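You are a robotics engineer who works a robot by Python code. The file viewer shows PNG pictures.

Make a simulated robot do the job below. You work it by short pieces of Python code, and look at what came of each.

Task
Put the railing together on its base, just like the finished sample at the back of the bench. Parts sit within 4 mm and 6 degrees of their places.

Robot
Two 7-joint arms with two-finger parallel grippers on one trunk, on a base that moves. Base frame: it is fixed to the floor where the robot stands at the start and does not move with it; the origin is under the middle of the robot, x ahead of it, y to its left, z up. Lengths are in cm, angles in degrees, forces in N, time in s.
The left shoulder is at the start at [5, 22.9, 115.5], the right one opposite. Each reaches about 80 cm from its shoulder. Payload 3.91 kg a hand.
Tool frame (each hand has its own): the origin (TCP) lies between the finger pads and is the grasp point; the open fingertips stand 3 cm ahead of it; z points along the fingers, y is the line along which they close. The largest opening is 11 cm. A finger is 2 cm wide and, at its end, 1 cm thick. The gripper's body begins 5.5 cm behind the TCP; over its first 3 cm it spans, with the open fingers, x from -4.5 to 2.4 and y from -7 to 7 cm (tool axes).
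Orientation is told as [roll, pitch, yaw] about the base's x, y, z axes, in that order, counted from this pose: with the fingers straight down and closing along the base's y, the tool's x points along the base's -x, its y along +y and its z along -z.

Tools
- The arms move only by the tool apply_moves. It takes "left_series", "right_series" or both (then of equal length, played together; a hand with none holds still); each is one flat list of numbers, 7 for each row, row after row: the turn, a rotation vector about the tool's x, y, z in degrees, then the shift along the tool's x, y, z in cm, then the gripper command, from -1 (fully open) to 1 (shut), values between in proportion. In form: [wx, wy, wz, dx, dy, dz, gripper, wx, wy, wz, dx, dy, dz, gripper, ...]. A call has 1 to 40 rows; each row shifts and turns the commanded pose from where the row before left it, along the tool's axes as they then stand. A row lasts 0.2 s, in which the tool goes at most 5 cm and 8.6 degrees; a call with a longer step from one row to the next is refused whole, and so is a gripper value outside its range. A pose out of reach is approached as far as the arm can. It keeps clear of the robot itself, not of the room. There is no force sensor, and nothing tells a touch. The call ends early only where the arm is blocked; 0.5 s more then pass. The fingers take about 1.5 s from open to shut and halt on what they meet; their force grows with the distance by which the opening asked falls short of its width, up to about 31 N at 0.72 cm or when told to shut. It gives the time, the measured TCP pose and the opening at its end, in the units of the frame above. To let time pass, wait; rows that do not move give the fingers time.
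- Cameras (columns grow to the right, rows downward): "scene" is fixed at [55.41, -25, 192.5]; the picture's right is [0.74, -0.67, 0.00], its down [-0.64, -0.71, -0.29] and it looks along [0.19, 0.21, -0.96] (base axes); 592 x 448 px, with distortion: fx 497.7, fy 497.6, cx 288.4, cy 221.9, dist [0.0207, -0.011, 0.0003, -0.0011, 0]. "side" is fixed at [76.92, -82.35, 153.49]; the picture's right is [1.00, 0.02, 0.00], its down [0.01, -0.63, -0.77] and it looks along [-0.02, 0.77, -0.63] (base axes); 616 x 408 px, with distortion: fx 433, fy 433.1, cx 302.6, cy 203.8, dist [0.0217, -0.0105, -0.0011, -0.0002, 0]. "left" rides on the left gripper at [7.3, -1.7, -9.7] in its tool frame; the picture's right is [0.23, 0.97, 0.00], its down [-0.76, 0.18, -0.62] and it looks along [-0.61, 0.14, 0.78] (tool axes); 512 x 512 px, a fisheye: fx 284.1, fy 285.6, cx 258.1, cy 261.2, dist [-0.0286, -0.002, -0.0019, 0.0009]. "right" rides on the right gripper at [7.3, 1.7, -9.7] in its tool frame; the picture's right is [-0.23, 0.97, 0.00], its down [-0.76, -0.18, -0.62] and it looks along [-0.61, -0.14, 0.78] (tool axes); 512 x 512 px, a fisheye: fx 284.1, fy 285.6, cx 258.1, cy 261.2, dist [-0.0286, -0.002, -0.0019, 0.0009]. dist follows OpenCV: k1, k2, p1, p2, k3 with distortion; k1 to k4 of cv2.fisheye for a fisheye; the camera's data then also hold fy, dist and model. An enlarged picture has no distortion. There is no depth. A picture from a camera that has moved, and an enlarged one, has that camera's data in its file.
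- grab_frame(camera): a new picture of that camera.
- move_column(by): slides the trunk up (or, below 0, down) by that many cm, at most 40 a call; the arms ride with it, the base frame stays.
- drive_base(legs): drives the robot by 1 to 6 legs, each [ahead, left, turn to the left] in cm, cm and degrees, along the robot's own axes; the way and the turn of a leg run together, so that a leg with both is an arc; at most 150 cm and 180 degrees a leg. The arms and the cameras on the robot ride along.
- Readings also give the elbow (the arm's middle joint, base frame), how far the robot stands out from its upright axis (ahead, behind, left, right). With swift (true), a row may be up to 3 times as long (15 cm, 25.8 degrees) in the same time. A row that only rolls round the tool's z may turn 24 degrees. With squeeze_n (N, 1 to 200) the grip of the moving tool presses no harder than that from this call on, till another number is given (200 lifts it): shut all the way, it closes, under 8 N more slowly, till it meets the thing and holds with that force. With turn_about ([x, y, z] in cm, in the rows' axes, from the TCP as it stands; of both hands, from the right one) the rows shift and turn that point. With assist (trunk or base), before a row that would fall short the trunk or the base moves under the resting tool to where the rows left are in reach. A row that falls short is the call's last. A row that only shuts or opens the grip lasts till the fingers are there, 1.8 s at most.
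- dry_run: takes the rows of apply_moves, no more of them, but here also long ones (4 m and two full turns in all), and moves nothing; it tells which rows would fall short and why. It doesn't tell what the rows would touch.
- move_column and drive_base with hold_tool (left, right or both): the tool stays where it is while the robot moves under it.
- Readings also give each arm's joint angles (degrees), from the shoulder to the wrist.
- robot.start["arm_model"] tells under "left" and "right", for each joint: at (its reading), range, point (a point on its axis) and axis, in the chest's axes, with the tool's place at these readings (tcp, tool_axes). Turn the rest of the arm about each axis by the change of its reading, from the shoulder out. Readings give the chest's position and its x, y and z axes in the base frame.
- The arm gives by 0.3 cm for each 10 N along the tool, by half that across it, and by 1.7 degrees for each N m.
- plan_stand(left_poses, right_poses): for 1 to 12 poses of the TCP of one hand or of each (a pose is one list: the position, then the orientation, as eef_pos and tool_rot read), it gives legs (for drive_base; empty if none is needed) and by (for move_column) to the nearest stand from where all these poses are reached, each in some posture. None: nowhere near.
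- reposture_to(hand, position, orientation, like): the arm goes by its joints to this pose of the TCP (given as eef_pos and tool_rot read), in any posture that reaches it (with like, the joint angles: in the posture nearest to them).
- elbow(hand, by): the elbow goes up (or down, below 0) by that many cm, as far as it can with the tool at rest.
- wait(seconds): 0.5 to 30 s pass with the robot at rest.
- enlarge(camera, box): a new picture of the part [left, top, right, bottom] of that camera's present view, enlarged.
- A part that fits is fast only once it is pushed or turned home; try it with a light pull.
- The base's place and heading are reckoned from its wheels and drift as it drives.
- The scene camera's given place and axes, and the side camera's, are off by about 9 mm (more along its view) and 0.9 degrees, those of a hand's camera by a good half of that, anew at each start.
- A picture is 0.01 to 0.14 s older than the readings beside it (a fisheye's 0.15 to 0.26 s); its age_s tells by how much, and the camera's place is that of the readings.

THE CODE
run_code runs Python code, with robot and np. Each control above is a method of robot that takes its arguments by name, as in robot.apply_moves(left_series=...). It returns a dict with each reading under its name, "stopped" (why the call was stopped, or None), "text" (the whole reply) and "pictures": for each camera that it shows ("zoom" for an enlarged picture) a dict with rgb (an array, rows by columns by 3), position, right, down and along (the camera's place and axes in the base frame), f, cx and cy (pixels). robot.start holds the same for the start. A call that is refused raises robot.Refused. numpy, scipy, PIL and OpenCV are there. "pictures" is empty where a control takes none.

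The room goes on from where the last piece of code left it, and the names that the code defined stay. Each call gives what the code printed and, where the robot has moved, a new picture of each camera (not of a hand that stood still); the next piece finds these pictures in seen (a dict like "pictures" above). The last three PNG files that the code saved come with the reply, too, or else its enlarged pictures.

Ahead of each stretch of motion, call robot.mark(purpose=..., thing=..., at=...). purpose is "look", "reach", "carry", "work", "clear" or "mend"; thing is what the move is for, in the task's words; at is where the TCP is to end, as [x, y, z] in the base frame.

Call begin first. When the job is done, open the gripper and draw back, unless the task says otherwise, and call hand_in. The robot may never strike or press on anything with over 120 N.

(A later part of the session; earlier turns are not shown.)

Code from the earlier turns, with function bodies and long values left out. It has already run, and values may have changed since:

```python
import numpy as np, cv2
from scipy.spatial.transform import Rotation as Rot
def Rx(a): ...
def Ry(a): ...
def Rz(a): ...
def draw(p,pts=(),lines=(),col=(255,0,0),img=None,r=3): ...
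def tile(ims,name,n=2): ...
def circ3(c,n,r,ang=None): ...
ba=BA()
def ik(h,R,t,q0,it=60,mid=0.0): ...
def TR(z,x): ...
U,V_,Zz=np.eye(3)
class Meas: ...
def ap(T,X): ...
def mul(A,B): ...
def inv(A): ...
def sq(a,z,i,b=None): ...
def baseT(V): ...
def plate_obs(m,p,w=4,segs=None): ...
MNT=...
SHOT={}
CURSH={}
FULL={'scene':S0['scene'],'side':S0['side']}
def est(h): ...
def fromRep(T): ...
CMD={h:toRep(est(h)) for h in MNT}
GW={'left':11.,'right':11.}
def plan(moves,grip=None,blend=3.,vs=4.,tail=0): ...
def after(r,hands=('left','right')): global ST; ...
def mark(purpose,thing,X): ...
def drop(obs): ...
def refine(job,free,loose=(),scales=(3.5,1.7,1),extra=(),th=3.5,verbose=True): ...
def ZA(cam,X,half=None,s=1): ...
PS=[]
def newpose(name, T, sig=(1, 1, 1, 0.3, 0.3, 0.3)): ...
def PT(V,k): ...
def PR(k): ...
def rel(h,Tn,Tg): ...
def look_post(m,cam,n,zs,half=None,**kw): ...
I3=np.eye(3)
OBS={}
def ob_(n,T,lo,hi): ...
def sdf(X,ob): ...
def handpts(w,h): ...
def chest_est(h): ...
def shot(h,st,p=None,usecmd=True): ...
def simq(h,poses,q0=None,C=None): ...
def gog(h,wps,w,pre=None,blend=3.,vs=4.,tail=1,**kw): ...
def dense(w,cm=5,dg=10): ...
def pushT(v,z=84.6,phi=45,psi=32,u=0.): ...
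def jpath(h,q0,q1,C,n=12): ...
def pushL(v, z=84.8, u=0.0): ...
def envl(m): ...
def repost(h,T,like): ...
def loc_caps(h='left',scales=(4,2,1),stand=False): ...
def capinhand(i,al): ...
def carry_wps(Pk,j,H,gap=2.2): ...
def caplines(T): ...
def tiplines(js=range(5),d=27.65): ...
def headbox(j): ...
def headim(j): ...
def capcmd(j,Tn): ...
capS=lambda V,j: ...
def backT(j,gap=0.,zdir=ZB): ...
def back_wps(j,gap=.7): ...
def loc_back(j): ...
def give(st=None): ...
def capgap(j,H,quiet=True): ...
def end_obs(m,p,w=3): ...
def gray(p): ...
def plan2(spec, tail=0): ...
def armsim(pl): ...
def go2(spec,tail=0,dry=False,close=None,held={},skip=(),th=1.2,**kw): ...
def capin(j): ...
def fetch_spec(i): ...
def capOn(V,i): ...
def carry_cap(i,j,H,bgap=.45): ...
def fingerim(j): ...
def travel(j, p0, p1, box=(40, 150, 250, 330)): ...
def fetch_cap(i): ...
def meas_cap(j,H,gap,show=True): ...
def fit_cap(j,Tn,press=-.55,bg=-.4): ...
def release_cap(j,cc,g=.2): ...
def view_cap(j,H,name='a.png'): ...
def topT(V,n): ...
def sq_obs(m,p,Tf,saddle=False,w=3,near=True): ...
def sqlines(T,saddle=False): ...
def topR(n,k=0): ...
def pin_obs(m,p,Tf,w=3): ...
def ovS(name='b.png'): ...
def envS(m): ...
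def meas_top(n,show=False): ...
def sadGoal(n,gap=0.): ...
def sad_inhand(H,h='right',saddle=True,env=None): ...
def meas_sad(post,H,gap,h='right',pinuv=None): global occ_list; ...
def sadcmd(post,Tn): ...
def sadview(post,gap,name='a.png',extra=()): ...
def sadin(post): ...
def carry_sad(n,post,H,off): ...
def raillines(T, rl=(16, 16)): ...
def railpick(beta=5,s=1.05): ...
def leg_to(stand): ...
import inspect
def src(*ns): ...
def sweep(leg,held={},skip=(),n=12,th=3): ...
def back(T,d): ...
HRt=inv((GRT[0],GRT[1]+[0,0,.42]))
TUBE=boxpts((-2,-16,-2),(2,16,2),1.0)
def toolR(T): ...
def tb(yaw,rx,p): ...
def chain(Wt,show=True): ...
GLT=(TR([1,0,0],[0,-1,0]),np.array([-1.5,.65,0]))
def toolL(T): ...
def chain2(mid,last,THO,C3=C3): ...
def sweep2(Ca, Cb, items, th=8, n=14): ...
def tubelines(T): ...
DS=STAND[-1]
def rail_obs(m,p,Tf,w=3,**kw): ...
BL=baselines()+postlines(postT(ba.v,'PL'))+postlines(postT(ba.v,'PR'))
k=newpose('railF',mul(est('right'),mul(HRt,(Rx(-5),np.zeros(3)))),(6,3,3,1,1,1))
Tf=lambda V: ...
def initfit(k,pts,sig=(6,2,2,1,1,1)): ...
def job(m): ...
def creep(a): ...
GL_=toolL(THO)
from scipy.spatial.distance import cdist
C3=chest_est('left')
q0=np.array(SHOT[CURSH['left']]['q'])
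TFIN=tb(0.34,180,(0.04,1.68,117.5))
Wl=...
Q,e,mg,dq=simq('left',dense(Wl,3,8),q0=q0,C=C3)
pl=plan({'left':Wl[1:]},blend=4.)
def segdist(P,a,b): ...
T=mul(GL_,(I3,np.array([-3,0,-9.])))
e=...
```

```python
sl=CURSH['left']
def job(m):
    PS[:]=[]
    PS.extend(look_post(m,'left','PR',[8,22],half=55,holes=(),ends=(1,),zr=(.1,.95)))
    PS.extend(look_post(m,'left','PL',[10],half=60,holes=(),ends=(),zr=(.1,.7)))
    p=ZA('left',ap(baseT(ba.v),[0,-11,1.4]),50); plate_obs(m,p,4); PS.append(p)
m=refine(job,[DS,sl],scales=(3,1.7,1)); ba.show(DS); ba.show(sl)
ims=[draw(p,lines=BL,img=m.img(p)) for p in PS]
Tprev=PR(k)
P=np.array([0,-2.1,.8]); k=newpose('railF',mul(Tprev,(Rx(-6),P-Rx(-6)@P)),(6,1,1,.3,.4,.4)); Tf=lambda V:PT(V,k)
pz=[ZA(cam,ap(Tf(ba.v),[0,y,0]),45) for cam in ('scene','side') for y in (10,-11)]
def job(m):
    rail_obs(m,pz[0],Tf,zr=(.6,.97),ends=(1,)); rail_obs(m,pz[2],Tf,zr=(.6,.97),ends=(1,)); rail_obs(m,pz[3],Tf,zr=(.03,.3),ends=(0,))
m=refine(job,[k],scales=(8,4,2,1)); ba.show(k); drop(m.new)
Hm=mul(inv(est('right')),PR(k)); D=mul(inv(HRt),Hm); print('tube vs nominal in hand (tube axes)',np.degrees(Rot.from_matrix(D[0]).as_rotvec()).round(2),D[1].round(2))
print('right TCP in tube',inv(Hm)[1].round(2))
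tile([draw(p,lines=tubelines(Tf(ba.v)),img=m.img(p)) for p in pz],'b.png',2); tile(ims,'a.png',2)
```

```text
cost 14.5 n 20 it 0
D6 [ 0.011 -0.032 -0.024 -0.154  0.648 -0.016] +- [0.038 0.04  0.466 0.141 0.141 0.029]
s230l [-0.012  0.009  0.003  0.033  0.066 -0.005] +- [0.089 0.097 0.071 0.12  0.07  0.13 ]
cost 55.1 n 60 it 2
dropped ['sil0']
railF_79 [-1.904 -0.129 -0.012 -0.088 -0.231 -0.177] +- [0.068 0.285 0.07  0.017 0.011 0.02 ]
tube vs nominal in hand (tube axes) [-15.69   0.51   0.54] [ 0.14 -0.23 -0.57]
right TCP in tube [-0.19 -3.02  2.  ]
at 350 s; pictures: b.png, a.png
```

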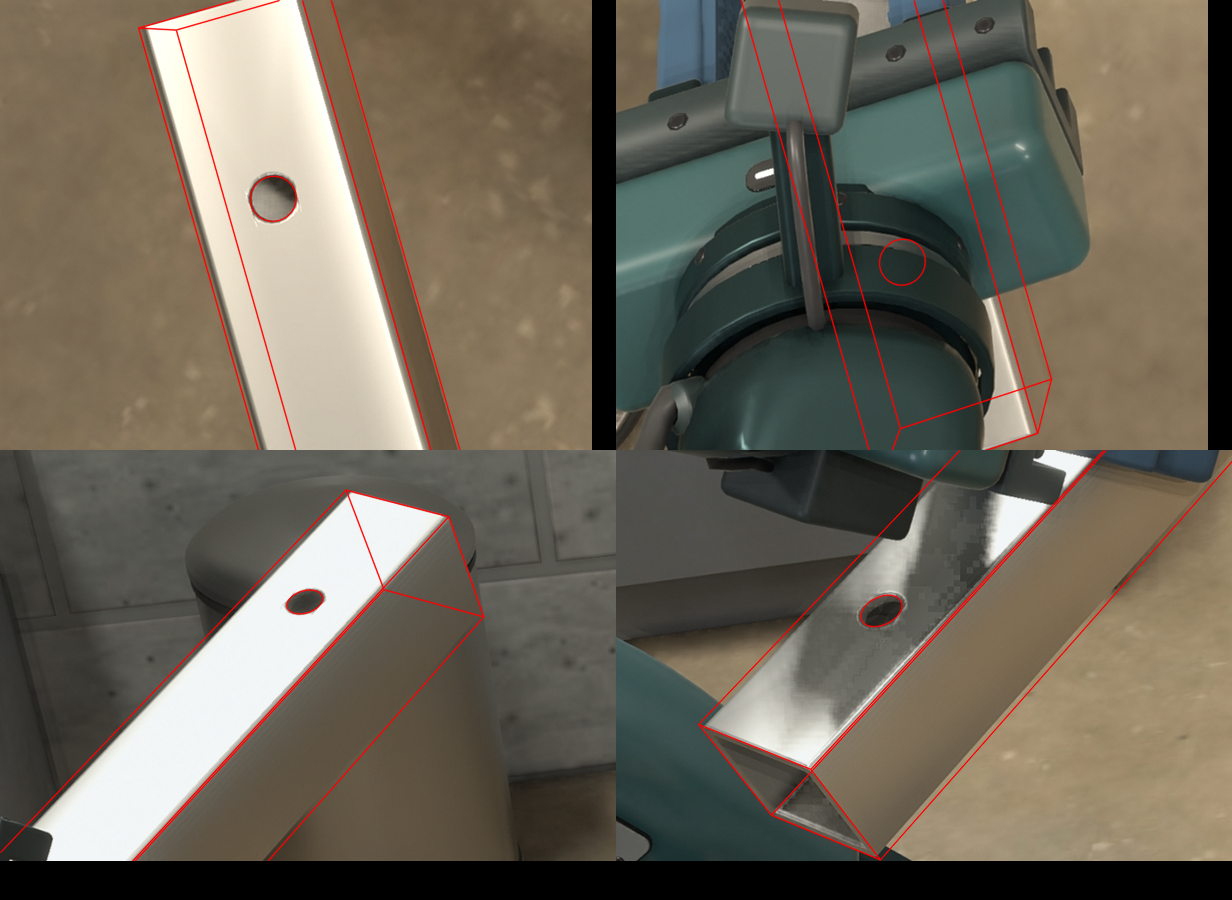

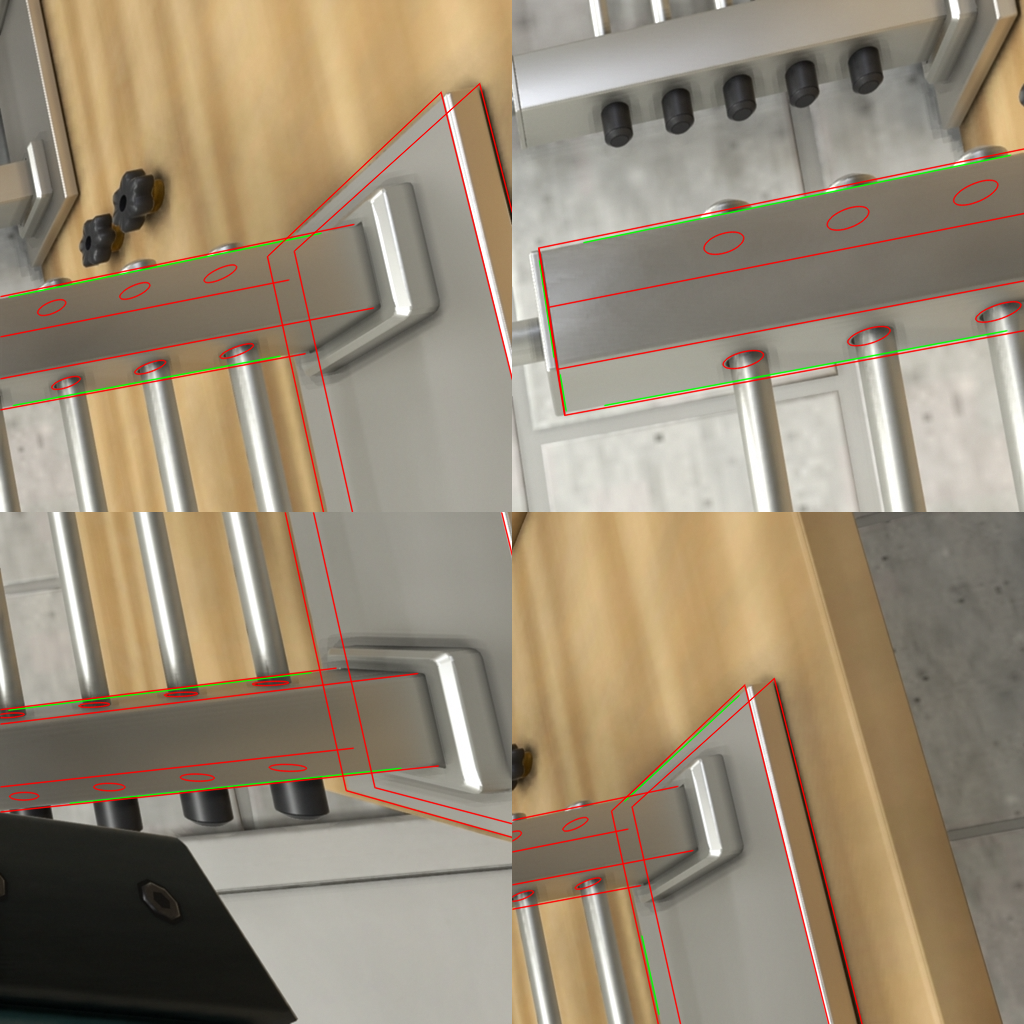

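```python
shots=[n for n in SHOT if SHOT[n]['st']==DS]
ba.solve(free=[DS]+shots); ba.show(DS)
def creep2(H,a):
    P=np.array([0,-2.1,.8]); return mul(H,(Rx(-a),P-Rx(-a)@P))
Hc=mul(HRt,(Rx(-15.7),np.array([0,-.23,-.57]))); HP=creep2(Hc,2.7)
THO=tb(-42,24,(-14.5,-5,109.5)); GR_=mul(THO,inv(HP)); GL_=toolL(THO)
spec={'right':dict(w=[GR_+(3.,)]),'left':dict(w=[back(GL_,5.7)+(1.,)],delay=4,grip=[(0,7.6)])}
pl=plan2(spec,1)
print([round(float(sdf(ap(fromRep(a),handpts(7.6,'left')),(mul(fromRep(b),HP),np.array([-2,-16,-2.]),np.array([2,16,2.]))).min()),1) for a,b in zip(pl['left'][1],pl['right'][1])])
mark('carry','handrail',GR_[1])
r=go2(spec,tail=1,held={'right':ap(HP,TUBE)},th=3)
if r:
    k=newpose('railF',mul(est('right'),HP),(4,1,1,.3,.4,.4)); Tf=lambda V:PT(V,k); LL=tubelines(Tf(ba.v))
    pz=[ZA(cam,ap(Tf(ba.v),[0,y,0]),45) for cam in ('scene','side') for y in (10,-11)]
    tile([draw(p,lines=LL) for p in pz]+[draw(FULL[h],lines=LL) for h in MNT],'b.png',3)
```

```text
cost 45227.3 n 4708 it 5
D6 [ 0.009 -0.011  0.395 -0.108  0.763 -0.021] +- [0.037 0.039 0.122 0.093 0.099 0.029]
[13.3, 11.1, 9.3, 8.0, 7.1, 6.0, 4.9, 3.8, 3.0, 2.8, 2.8]
right N 11 close: {} | ik err 0.0 margin 15 q [83, 62, -75, 123, -105, 39, 19] elbow [-45. -45. 114.]
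left N 11 close: {} | ik err 0.0 margin 14 q [51, 28, -62, 126, -1, -47, 122] elbow [-38.  40.  98.]
arm-arm min 4.4 at row 9 of 11
t 353.3 stopped None chest z 115.53
  left [-19.47   0.27 109.77] act-cmd [-0.02  0.01  0.01  0.23  0.01  0.18] w 7.58 q [71, 33, -83, 126, -9, -49, 147] elb [-35.  43. 107.]
  right [-16.95  -7.67 110.03] act-cmd [-0.04  0.01  0.    0.06 -0.02  0.1 ] w 4.01 q [85, 62, -78, 122, -105, 37, 19] elb [-45. -45. 115.]
at 353 s; pictures: scene, right, left, side, b.png
```

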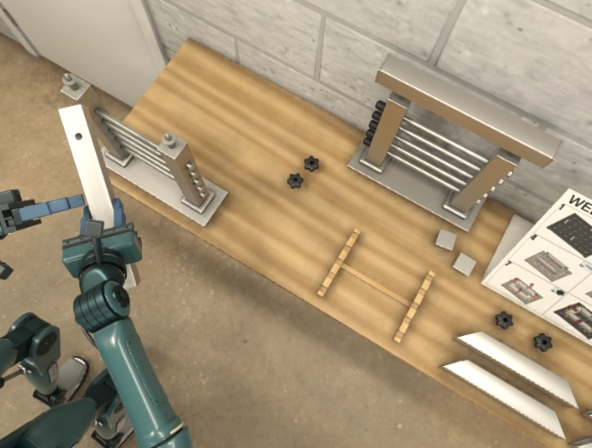

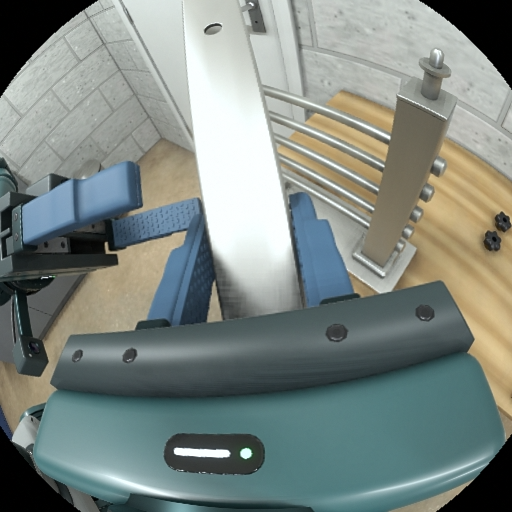

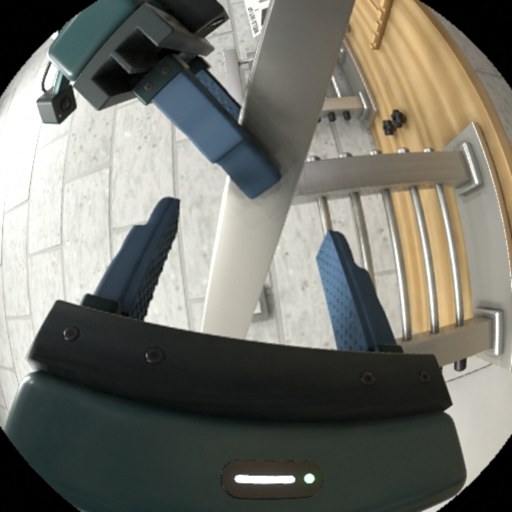

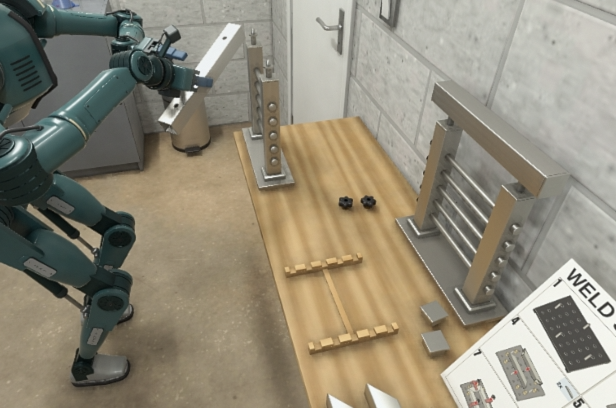

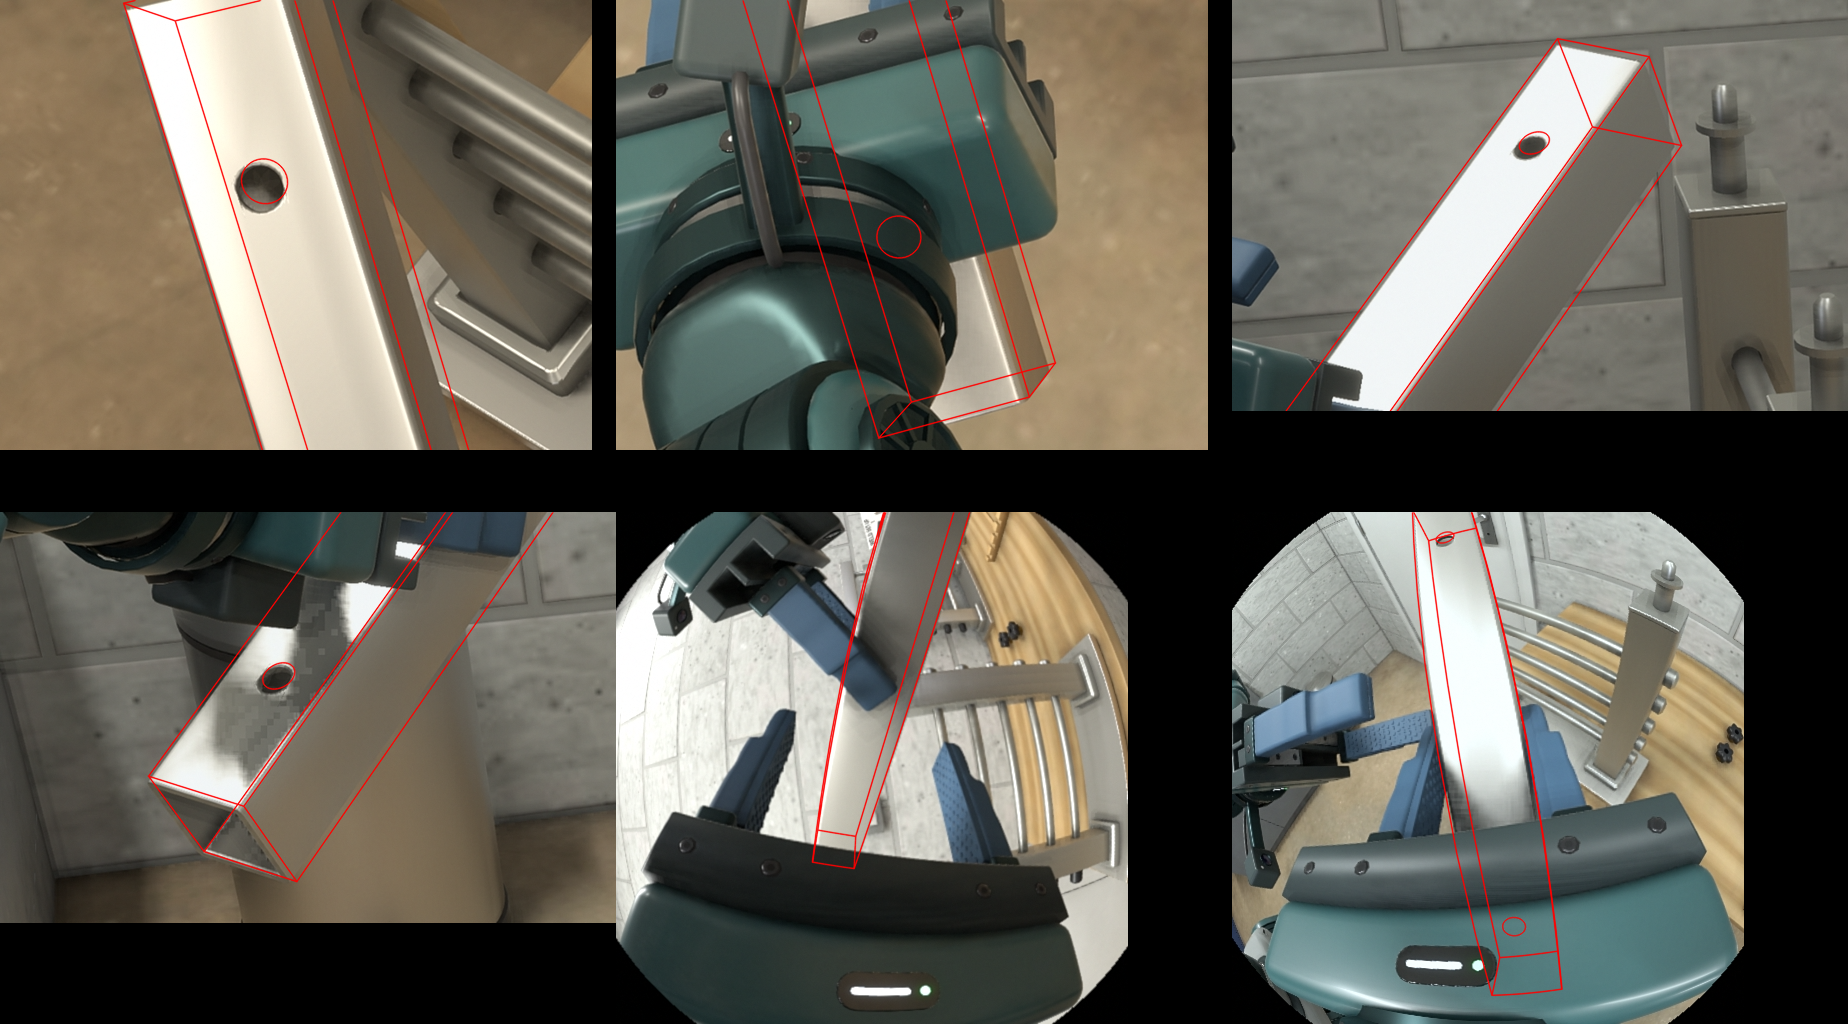

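```python
Tt=creep2(mul(est('right'),HP),1.5); Tt=mul(Tt,(I3,np.array([0,-.12,0])))
GL_=toolL(Tt); print('hand-hand',cdist(ap(GL_,handpts(4,'left')),ap(est('right'),handpts(4,'right'))).min())
mark('reach','handrail',GL_[1])
r=gog('left',[rel('left',est('left'),GL_)+(2.,)],0.,tail=1,squeeze_n=200)
shot('right',r,usecmd=False); print(give())
tile([FULL['left']['rgb'],FULL['right']['rgb']],'a.png',2)
```

```text
hand-hand 1.046129595664742
t 355.8 stopped None chest z 115.48
  left [-15.31  -3.64 109.61] act-cmd [ 0.   -0.02 -0.04  0.06  0.27 -0.08] w 3.97 q [72, 25, -82, 113, -8, -44, 148] elb [-33.  39. 107.]
{'left': [-0.04, -0.05, -0.11], 'right': [-0.14, 0.15, 0.02]}
at 356 s; pictures: scene, left, side, a.png
```

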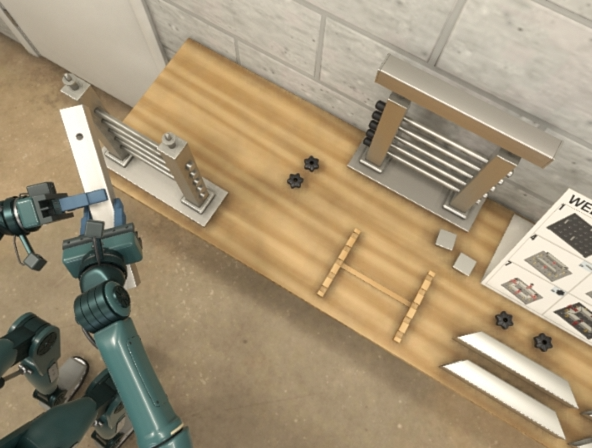

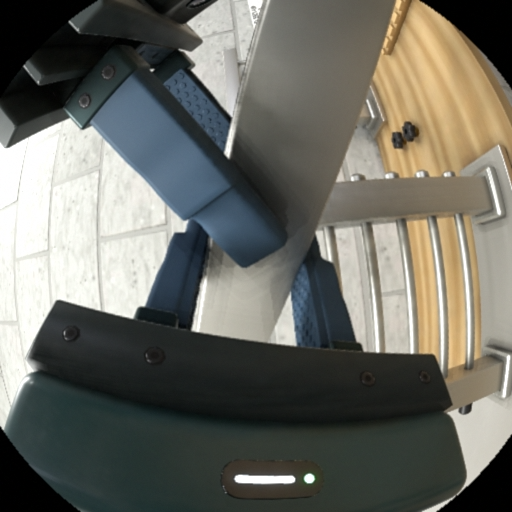

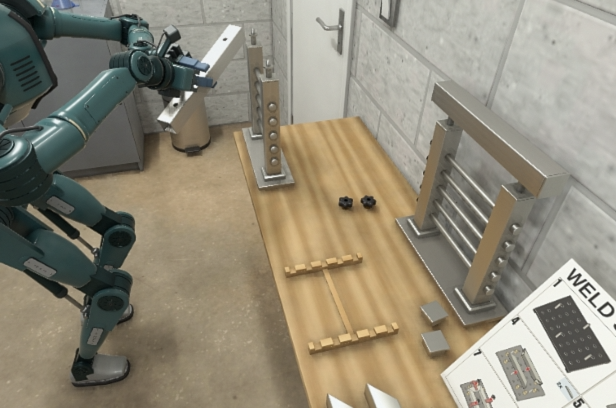

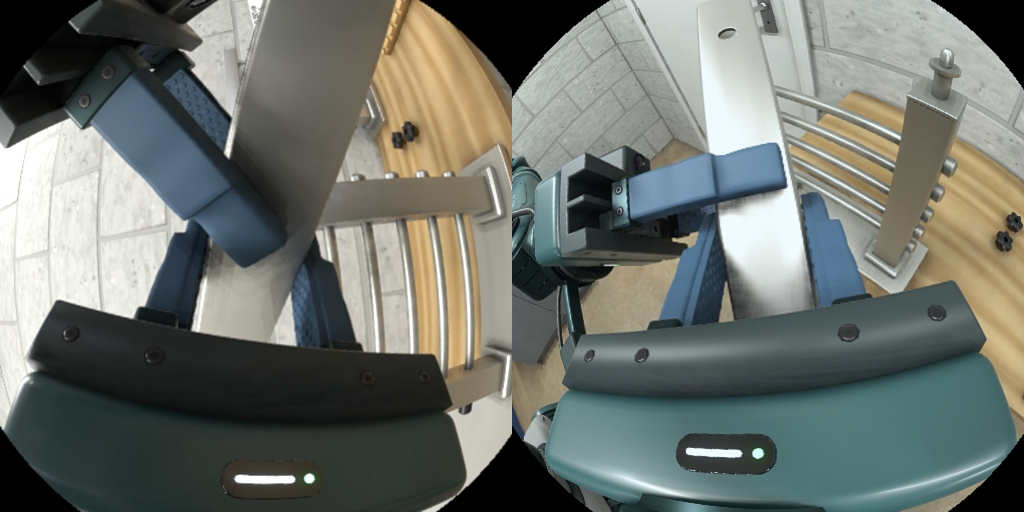

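```python
HL=inv(GLT)
def RT(az,pit,roll=0):
    z=Rz(az)@Ry(pit)@[1,0,0]; x=Rz(az)@Ry(pit)@Rx(roll)@[0,0,1]; return TR(z,x)
def seeAt(h,T,X):
    R,t=mul(T,MNT[h]); Y=(np.atleast_2d(X)-t)@R; r=np.hypot(Y[:,0],Y[:,1]); th=np.arctan2(r,Y[:,2])
    return np.c_[258+284*th*Y[:,0]/r,261+285*th*Y[:,1]/r].round().tolist(),t.round(1)
E=est('right'); print(np.degrees(np.arcsin(-E[0][2,2])),np.degrees(np.arctan2(E[0][1,2],E[0][0,2])))
XX=np.array([[0,-9.3,113.5],[0,-14.3,117],[0,12.7,113.5]])
for T in [(RT(40,25),np.array([-14,-25,114.])),(RT(35,15),np.array([-13,-24,109.])),(RT(30,15,-40),np.array([-12,-24,108.])),(RT(25,20,50),np.array([-12,-24,110.]))]:
    Q,e,mg,dq=simq('right',dense([E,back(E,7),T],3,6)); print(Q[-1].round(),round(mg),round(dq),Q[:,5].min().round(),seeAt('right',T,XX))
Wl=[est('left')]+[toolL(T) for T in (tb(-25,90,(-15.5,-3,113)),tb(-8,150,(-14,0,118)),tb(0,178,(-9,1.5,119)),tb(0.34,180,(0.04,1.68,117.3)))]
Q,e,mg,dq=simq('left',dense(Wl,3,8)); print(Q[::4].round(),mg)
```

```text
27.413880064998498 48.342002562612805
[ 84.  80. -71. 109. -71.  39. -17.] 15 6 37.0 ([[207.0, 72.0], [239.0, 40.0], [105.0, 75.0]], array([-17.3, -30. , 124.8]))
[ 76.  81. -77. 114. -81.  15. -12.] 15 7 15.0 ([[185.0, 68.0], [215.0, 23.0], [86.0, 94.0]], array([-18.2, -29.7, 118.6]))
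[  76.   80.  -79.  115. -112.   14.  -21.] 15 5 14.0 ([[239.0, 21.0], [309.0, 10.0], [116.0, -26.0]], array([-20.4, -24.9, 117. ]))
[  76.   79.  -73.  117. -117.   28.   79.] 15 7 27.0 ([[139.0, 191.0], [112.0, 152.0], [115.0, 263.0]], array([-16.4, -33.5, 116.5]))
[[  72.   25.  -82.  113.   -8.  -44.  148.]
 [  77.   23.  -83.  117.   -3.  -59.  118.]
 [  86.   20.  -90.  118.   -3.  -72.   96.]
 [  96.   16.  -94.  117.    6.  -82.   72.]
 [ 107.   12. -100.  115.   14.  -90.   50.]
 [ 113.    8. -106.  105.   20.  -89.   26.]
 [ 108.    6. -107.   88.   16.  -78.   15.]] 23.96100901513114
at 356 s; pictures: none, as the robot has not moved
```

```python
KP={n:newpose('sad'+n,sadGoal(n),(.4,.4,1,.3,.3,.05)) for n in ('PL','PR')}
def pin_side(m,p,Tf,w=3,pin=True):
    if pin: m.cyl(p,lambda V:(ap(Tf(V),[0,0,2.85]),ap(Tf(V),[0,0,3.6]),V['pinr'][0]),'pinA',w=w,t0=0,t1=1,px=1.5)
    m.cyl(p,lambda V:(ap(Tf(V),[0,0,.7]),ap(Tf(V),[0,0,1.8]),V['pinr'][1]),'stem',w=w,t0=0,t1=1,px=1.5)
def circz(T,z,r): return ap(T,circ3([0,0,z],Zz,r))
def sadl(T): return sqlines(T,True)+[circz(T,0,.75),circz(T,3.7,.5),circz(T,2.8,.5)]
ps=[ZA(cam,ap(PT(ba.v,KP[n]),[0,0,2]),h_) for cam,h_ in (('scene',22),('side',20)) for n in ('PL','PR')]+[ZA('right',ap(PT(ba.v,KP['PR']),[0,0,2]),43)]
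tile([draw(p,lines=sadl(PT(ba.v,KP['PL']))+sadl(PT(ba.v,KP['PR']))) for p in ps],'a.png',3)
tile([p['rgb'] for p in ps],'b.png',3)
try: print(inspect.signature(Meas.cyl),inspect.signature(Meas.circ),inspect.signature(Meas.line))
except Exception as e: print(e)
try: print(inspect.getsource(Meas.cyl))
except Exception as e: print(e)
```

```text
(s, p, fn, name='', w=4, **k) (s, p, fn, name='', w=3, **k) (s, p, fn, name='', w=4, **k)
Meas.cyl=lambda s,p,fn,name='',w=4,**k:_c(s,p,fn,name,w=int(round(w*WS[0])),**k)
at 356 s; pictures: a.png, b.png
```

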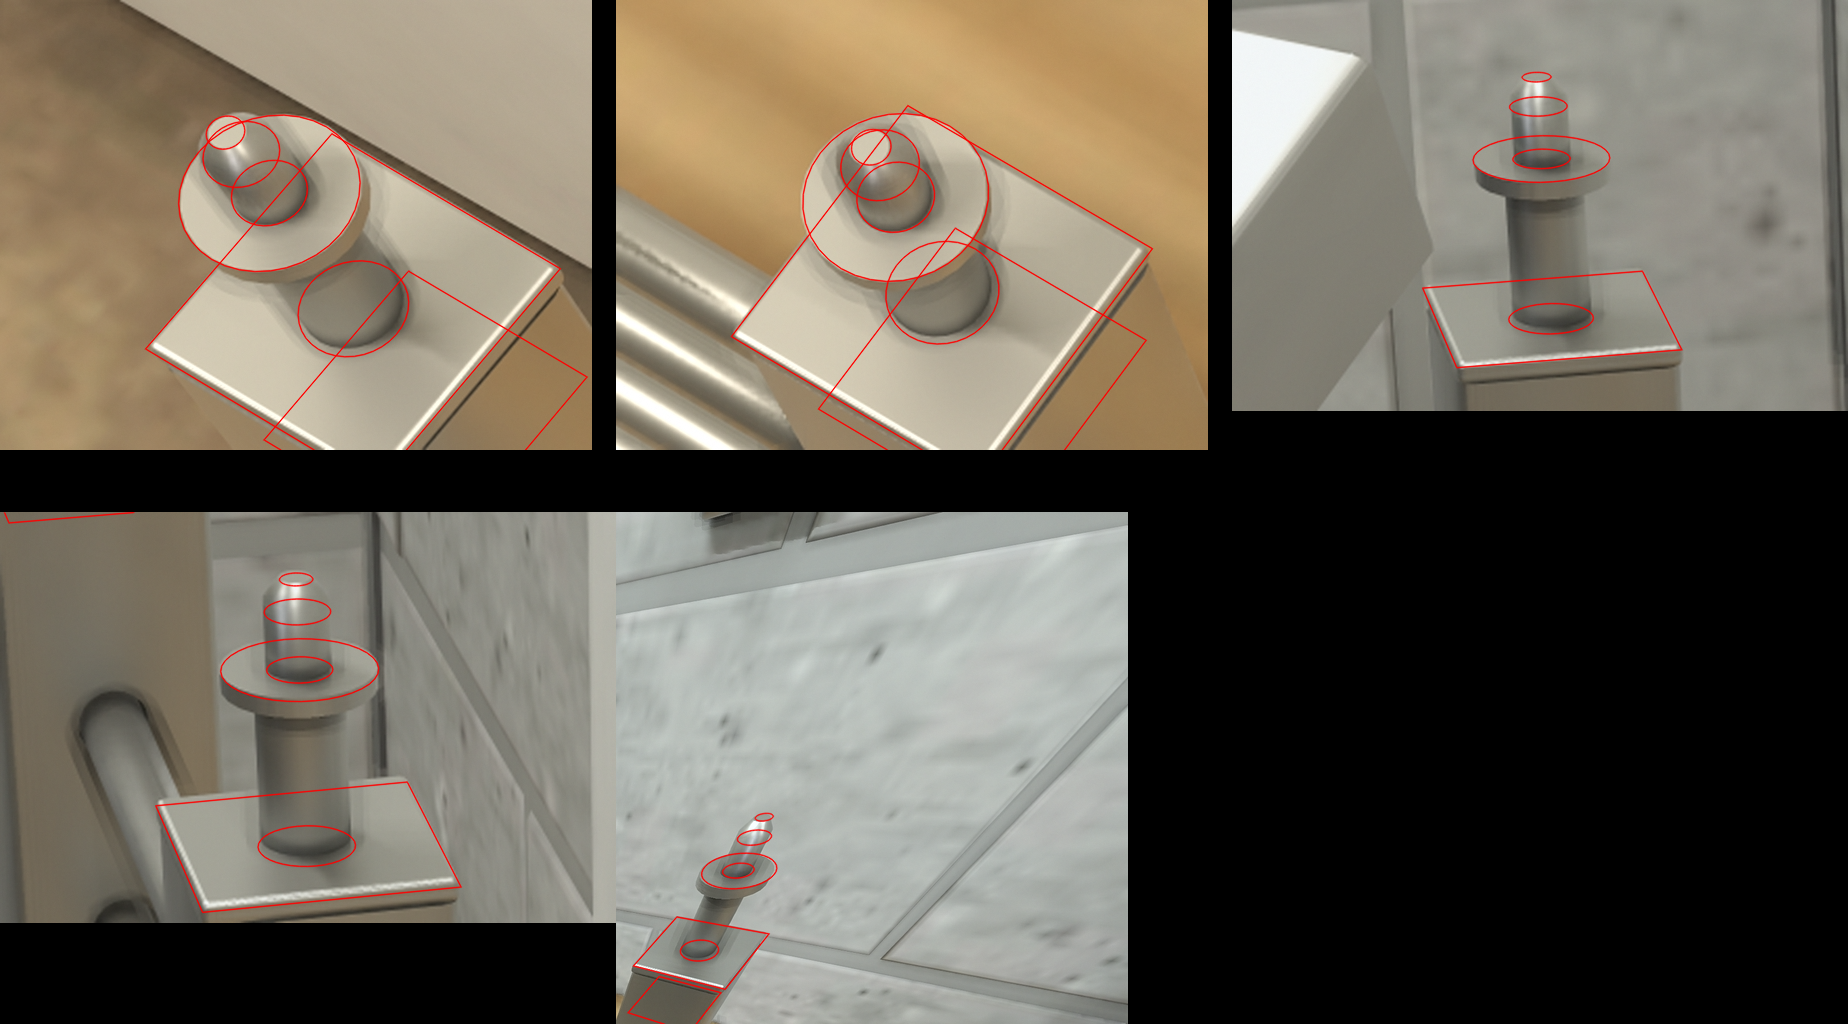

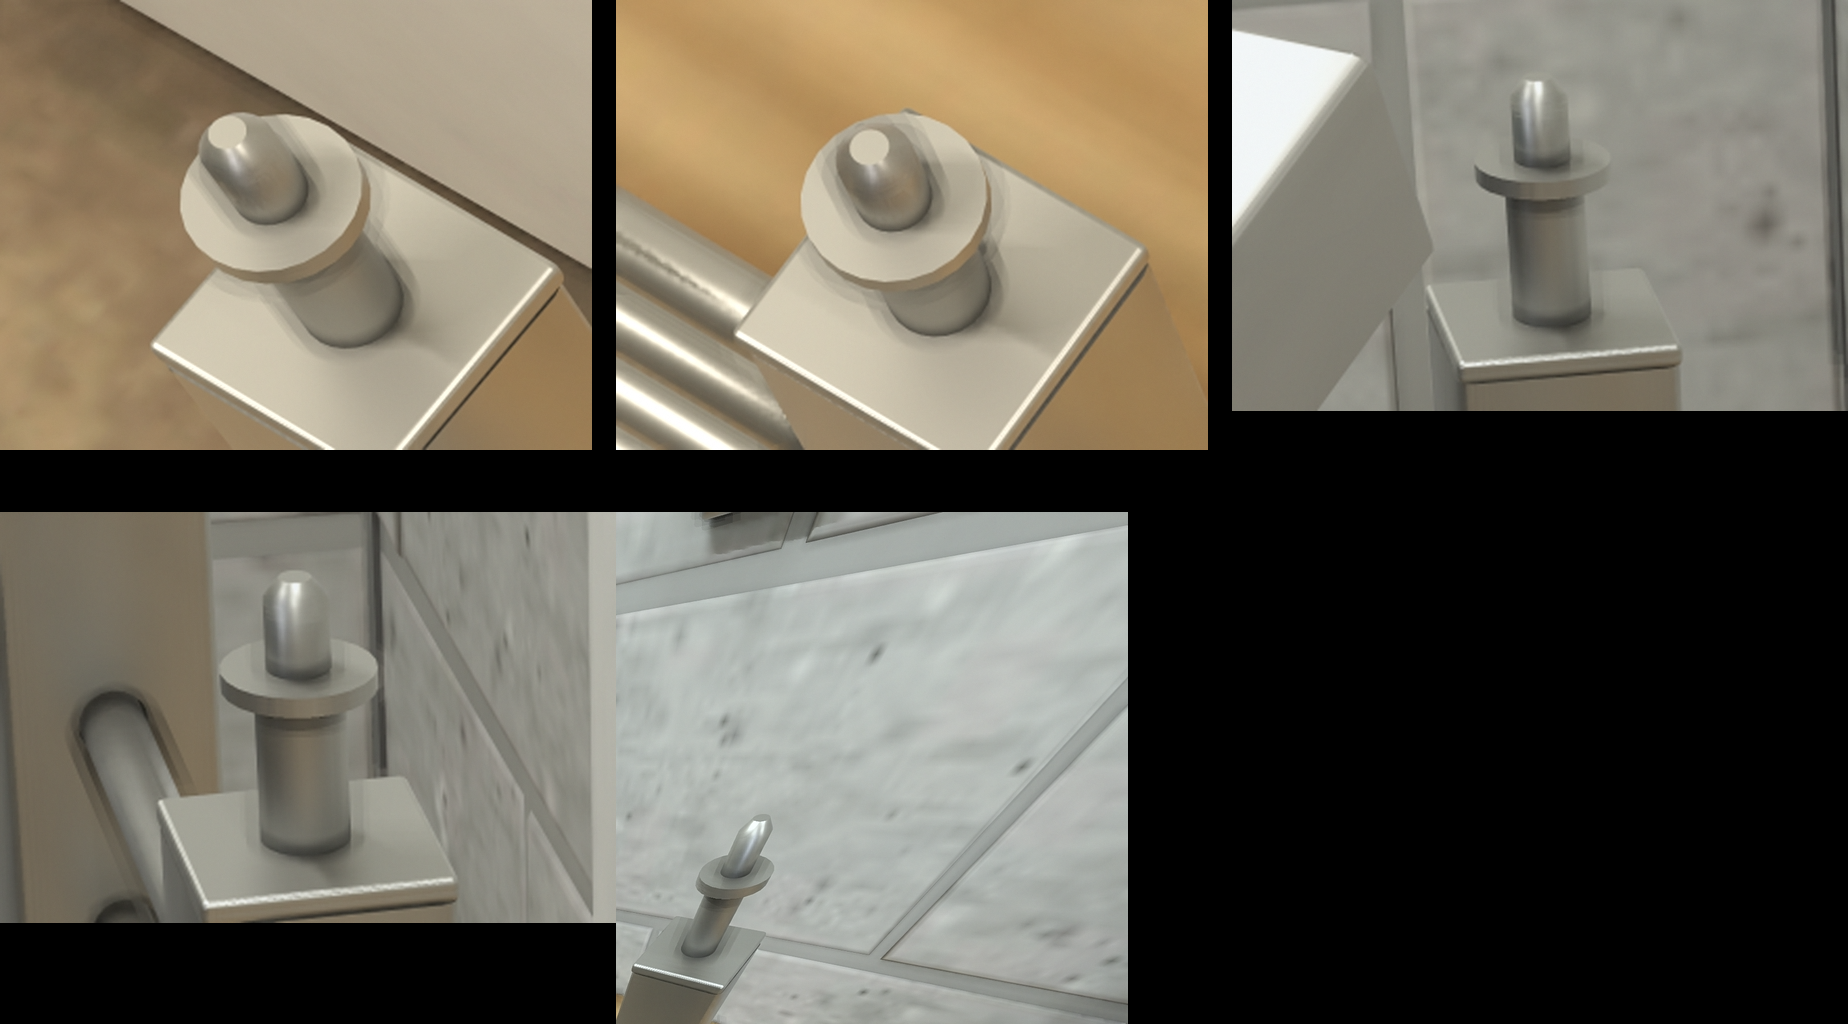

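```python
pL,pR=[ap(sadGoal(n),[0,0,2.8]) for n in ('PL','PR')]; print(pL,pR,np.linalg.norm(pL-pR))
yawP=np.degrees(np.arctan2(-(pL-pR)[0],(pL-pR)[1])); cP=(pL+pR)/2
def railGoal(dz): return tb(yawP,180,cP+[0,0,2+dz])
RP=(RT(28,20,30),np.array([-12,-25,110.5]))
Wl=[toolL(T) for T in (tb(-25,90,(-15.5,-3,113)),tb(-8,150,(-14,0,118)),tb(0,178,(-9,1.5,119)),railGoal(2.8))]
E=est('right')
spec={'right':dict(w=[back(E,7.5)+(2.5,),RP+(3.,)],delay=2,grip=[(0,6.6)],blend=3.),'left':dict(w=[Wl[0]+(2.5,),Wl[1]+(2.5,),Wl[2]+(2.5,),Wl[3]+(2.5,)],delay=8,blend=4.)}
pl=plan2(spec,2); print(len(pl['left'][1]))
TBX=(np.array([-2,-16,-2.]),np.array([2,16,2.]))
print([round(float(sdf(ap(fromRep(a),handpts(6.6,'right')),(mul(fromRep(b),HL),)+TBX).min()),1) for a,b in zip(pl['right'][1],pl['left'][1])])
print(np.linalg.norm(pl['left'][0][:,:3],axis=1).round(1))
r=go2(spec,tail=2,held={'left':ap(HL,TUBE)},th=3,dry=True)
```

```text
[ -0.035  12.676 112.463] [  0.096  -9.299 112.462] 21.97537755769643
37
[1.3, 1.3, 1.3, 1.3, 1.9, 2.7, 2.6, 2.7, 4.5, 7.3, 10.3, 11.6, 12.1, 12.5, 13.0, 13.5, 13.9, 14.4, 14.9, 15.4, 15.7, 15.8, 15.5, 14.7, 13.6, 12.4, 11.3, 10.3, 9.3, 8.3, 7.7, 7.8, 8.6, 10.0, 10.6, 10.6, 10.6]
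[0.  0.  0.  0.  0.  0.  0.  0.  3.2 7.2 7.2 7.2 7.2 7.2 7.2 7.2 7.2 7.2 7.2 7.2 7.2 7.2 7.2 7.2 7.2 7.2 7.2 7.2 7.2 7.2 5.6 1.  0.5 0.5 0.2 0.  0. ]
right N 37 close: {} | ik err 0.0 margin 16 q [77, 80, -72, 114, -104, 26, 44] elbow [-54. -48. 114.]
left N 37 close: {('pinPL', 'held'): (1.4, 36), ('pinPR', 'held'): (1.4, 36)} | ik err 0.0 margin 22 q [99, 7, -99, 83, 9, -75, 7] elbow [-30.  29. 120.]
arm-arm min 0.6 at row 0 of 37
DRY every row is in reach
at 356 s; pictures: scene, side
```

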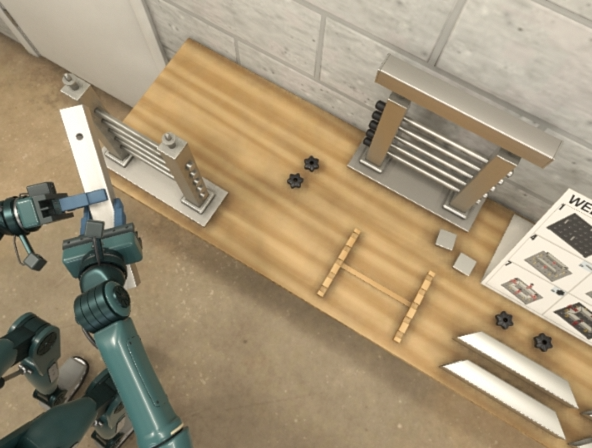

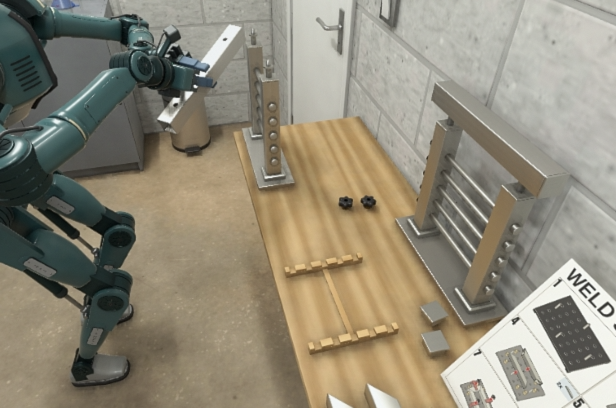

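```python
mark('carry','handrail',toolL(railGoal(0))[1])
def run2(spec,tail=1,**kw):
    pl=plan2(spec,tail); ser={h+'_series':[float(x) for x in pl[h][0].ravel()] for h in pl}
    d=robot.dry_run(**ser)
    if d['text']!='every row is in reach': print('DRY',d['text']); return
    r=robot.apply_moves(**ser,**kw)
    for h in pl: CMD[h]=pl[h][1][-1]; GW[h]=pl[h][2][-1]
    after(r,[h for h in MNT if h in pl]); return r
r=run2(spec,2); print(give())
k=newpose('railF',mul(est('left'),HL),(2,2,3,.5,.5,.5)); Tf=lambda V:PT(V,k); LL=tubelines(Tf(ba.v))
pz=[ZA(cam,ap(Tf(ba.v),[0,y,1]),40) for cam in ('scene','side') for y in (12,-12)]
SL_=sadl(PT(ba.v,KP['PL']))+sadl(PT(ba.v,KP['PR']))
tile([draw(p,lines=LL) for p in pz]+[draw(FULL[h],lines=LL) for h in MNT],'b.png',3)
```

```text
t 364.5 stopped None chest z 115.48
  left [ -1.45   1.01 117.24] act-cmd [ 0.02 -0.01 -0.03 -0.04  0.05 -0.1 ] w 3.97 q [120, -1, -126, 83, 27, -68, 29] elb [-33.  25. 130.]
  right [-11.96 -24.92 110.5 ] act-cmd [ 0.04  0.08  0.   -0.07  0.02  0.1 ] w 6.6 q [79, 80, -74, 114, -103, 26, 44] elb [-54. -48. 114.]
{'left': [-0.01, 0.01, -0.09], 'right': [0.22, 0.22, 0.03]}
at 365 s; pictures: scene, right, left, side, b.png
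```

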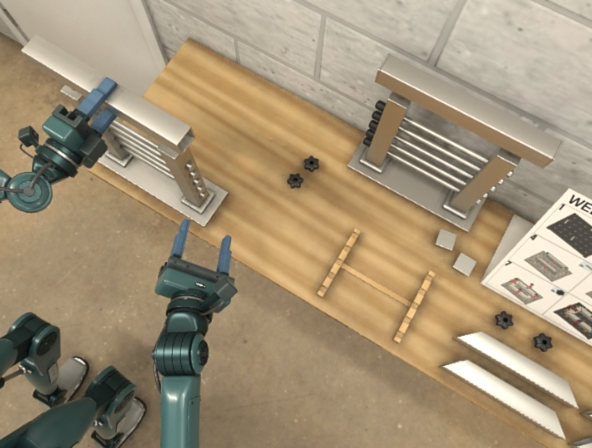

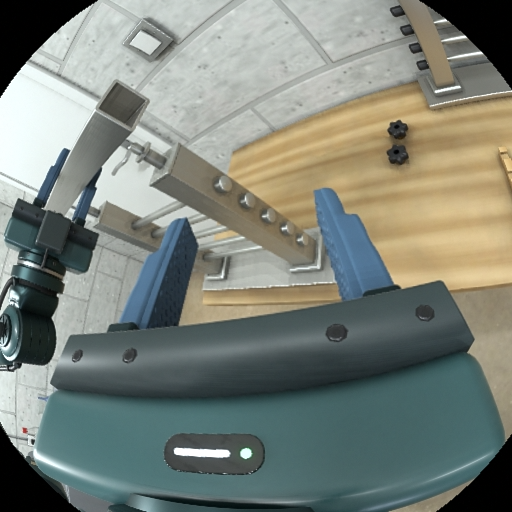

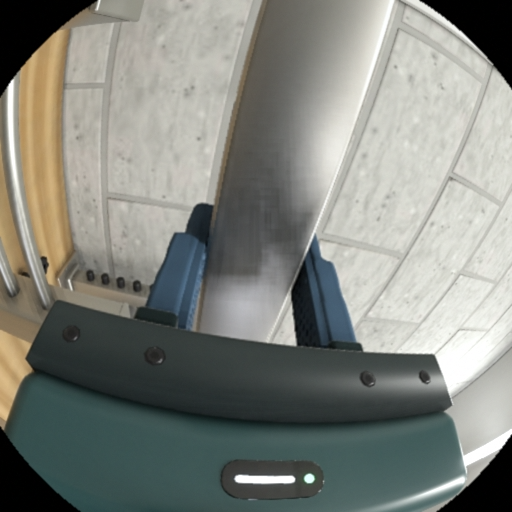

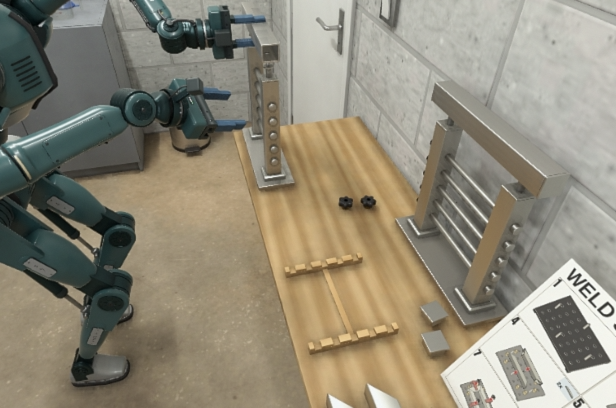

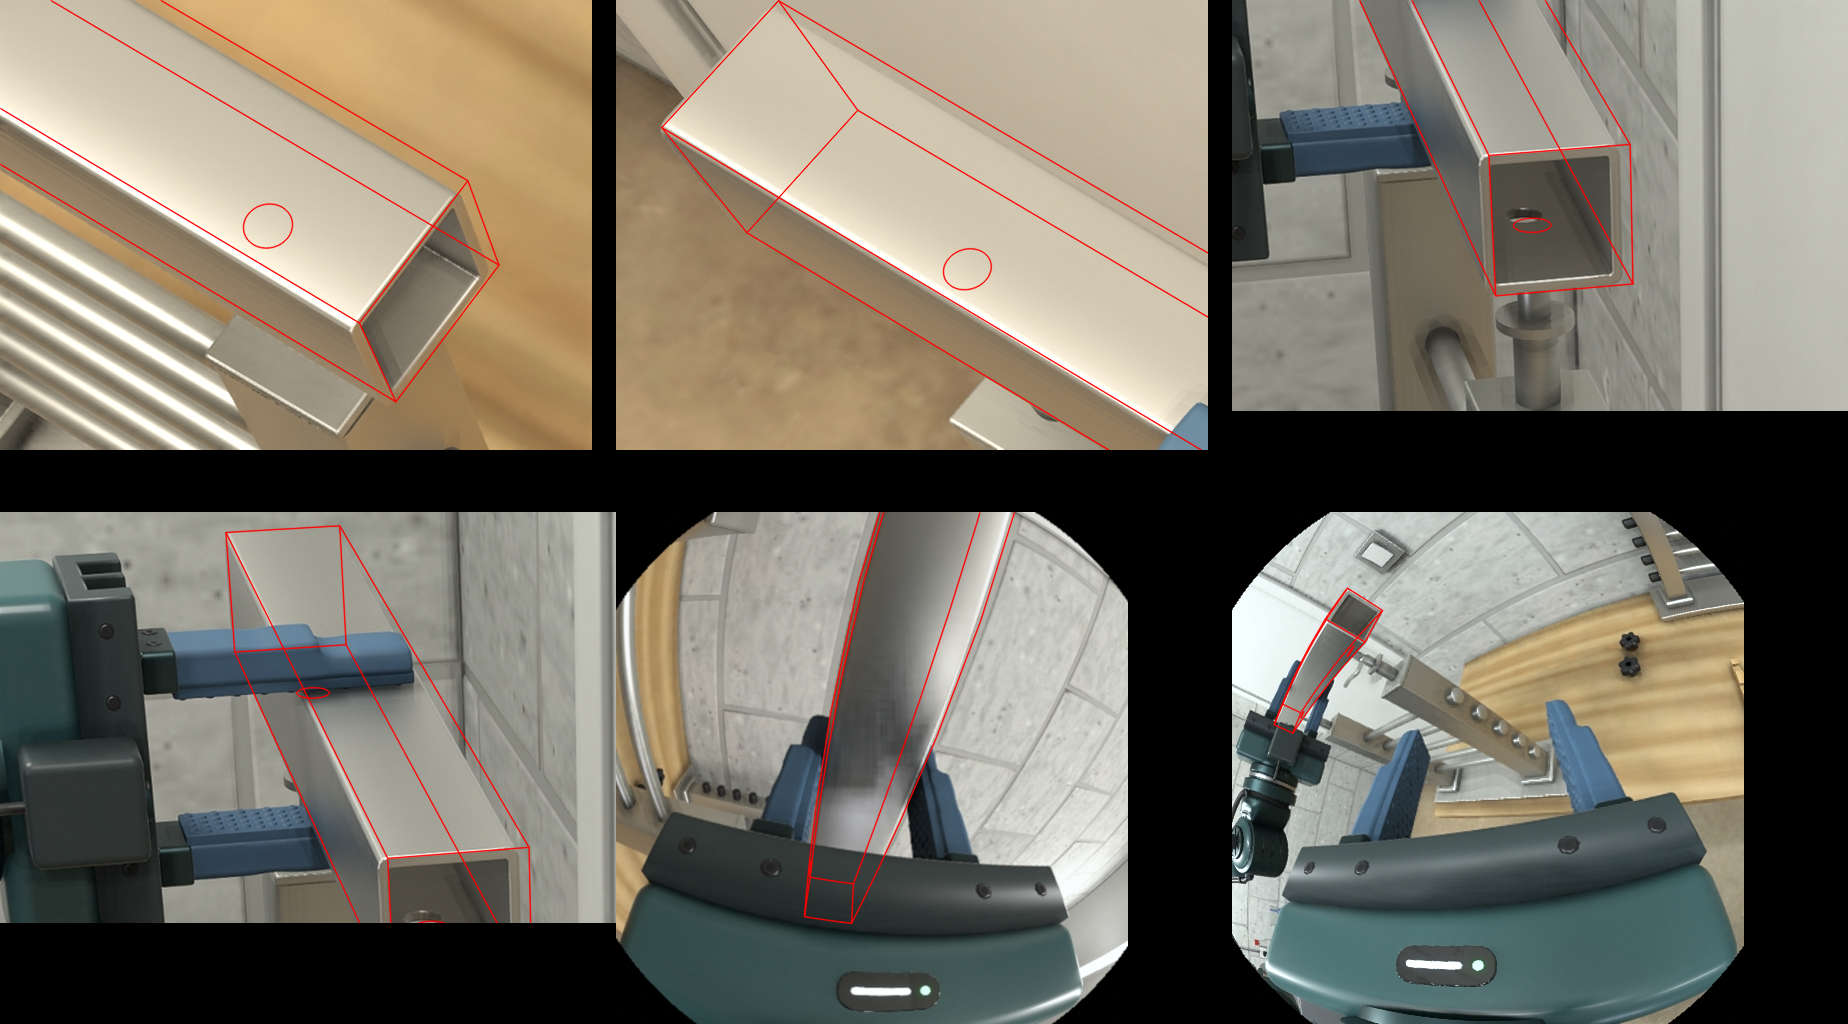

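```python
sr=CURSH['right']; sl=CURSH['left']
if 'pinr' not in ba.v: ba.add('pinr',np.array([.5,.7]),np.array([.02,.02]))
def end_in(m,p,Tf,sg,w=3,sides=range(4)):
    for i in sides:
        def fn(V,i=i):
            X=sq(V['tube'][0]-V['tube'][1],0,i,1.4); return ap(Tf(V),np.c_[X[:,0],np.full(2,16.*sg),X[:,1]])
        m.line(p,fn,'in%d'%i,w=w,t0=0,t1=1,px=1.2)
def jobR(m):
    PS[:]=[]
    p=ZA('right',ap(PT(ba.v,KP['PR']),[0,0,1.5]),43); PS.append(p)
    sq_obs(m,p,lambda V:PT(V,KP['PR']),False); 
    m.circ(p,lambda V:(ap(PT(V,KP['PR']),[0,0,V['sd'][4]]),Zz,V['sd'][3]),'disc',w=3,px=2,n=16)
    PS.extend(look_post(m,'right','PR',[18],half=55,holes=(),ends=(),zr=(.1,.95)))
    PS.extend(look_post(m,'right','PL',[22],half=43,holes=(),ends=(),zr=(.65,.95)))
m1=refine(jobR,[sr],scales=(3,1.7,1)); ba.show(sr); imr=[draw(p,lines=SL_,img=m1.img(p)) for p in PS]
def jobT(m):
    PS[:]=[]
    for cam,y,hf,zr,e in (('scene',12,40,(.6,.97),(1,)),('scene',-12,40,(.03,.4),(0,)),('side',14,30,(.6,.97),(1,)),('side',-14,30,(.03,.3),(0,)),('right',14,43,(.6,.97),(1,))):
        p=ZA(cam,ap(Tf(ba.v),[0,y,0]),hf); PS.append(p); rail_obs(m,p,Tf,zr=zr,ends=e,holes=())
        if y>0: end_in(m,p,Tf,1)
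m=refine(jobT,[k],scales=(4,2,1)); ba.show(k); drop(m.new)
def pinerr(T):
    o=[]
    for y,p_ in ((-11.017,pL),(11.017,pR)): o.append((ap(T,[0,y,2])-p_).round(2).tolist())
    return o,np.degrees(Rot.from_matrix(T[0]@railGoal(0)[0].T).as_rotvec()).round(2)
print(pinerr(PR(k)))
tile([draw(p,lines=tubelines(Tf(ba.v)),img=m.img(p)) for p in PS]+imr,'b.png',3)
```

```text
cost 33.9 n 32 it 0
s236r [ 0.046 -0.149  0.014  0.071  0.043 -0.323] +- [0.076 0.078 0.066 0.031 0.039 0.078]
cost 69.7 n 74 it 2
dropped ['sil2']
railF_83 [-0.07   0.332  0.374 -0.147 -0.134  0.055] +- [0.037 0.153 0.022 0.006 0.012 0.011]
([[-0.03, 0.14, 2.7], [-0.21, 0.08, 2.74]], array([-0.11, -0.28, -0.48]))
at 365 s; pictures: b.png
```

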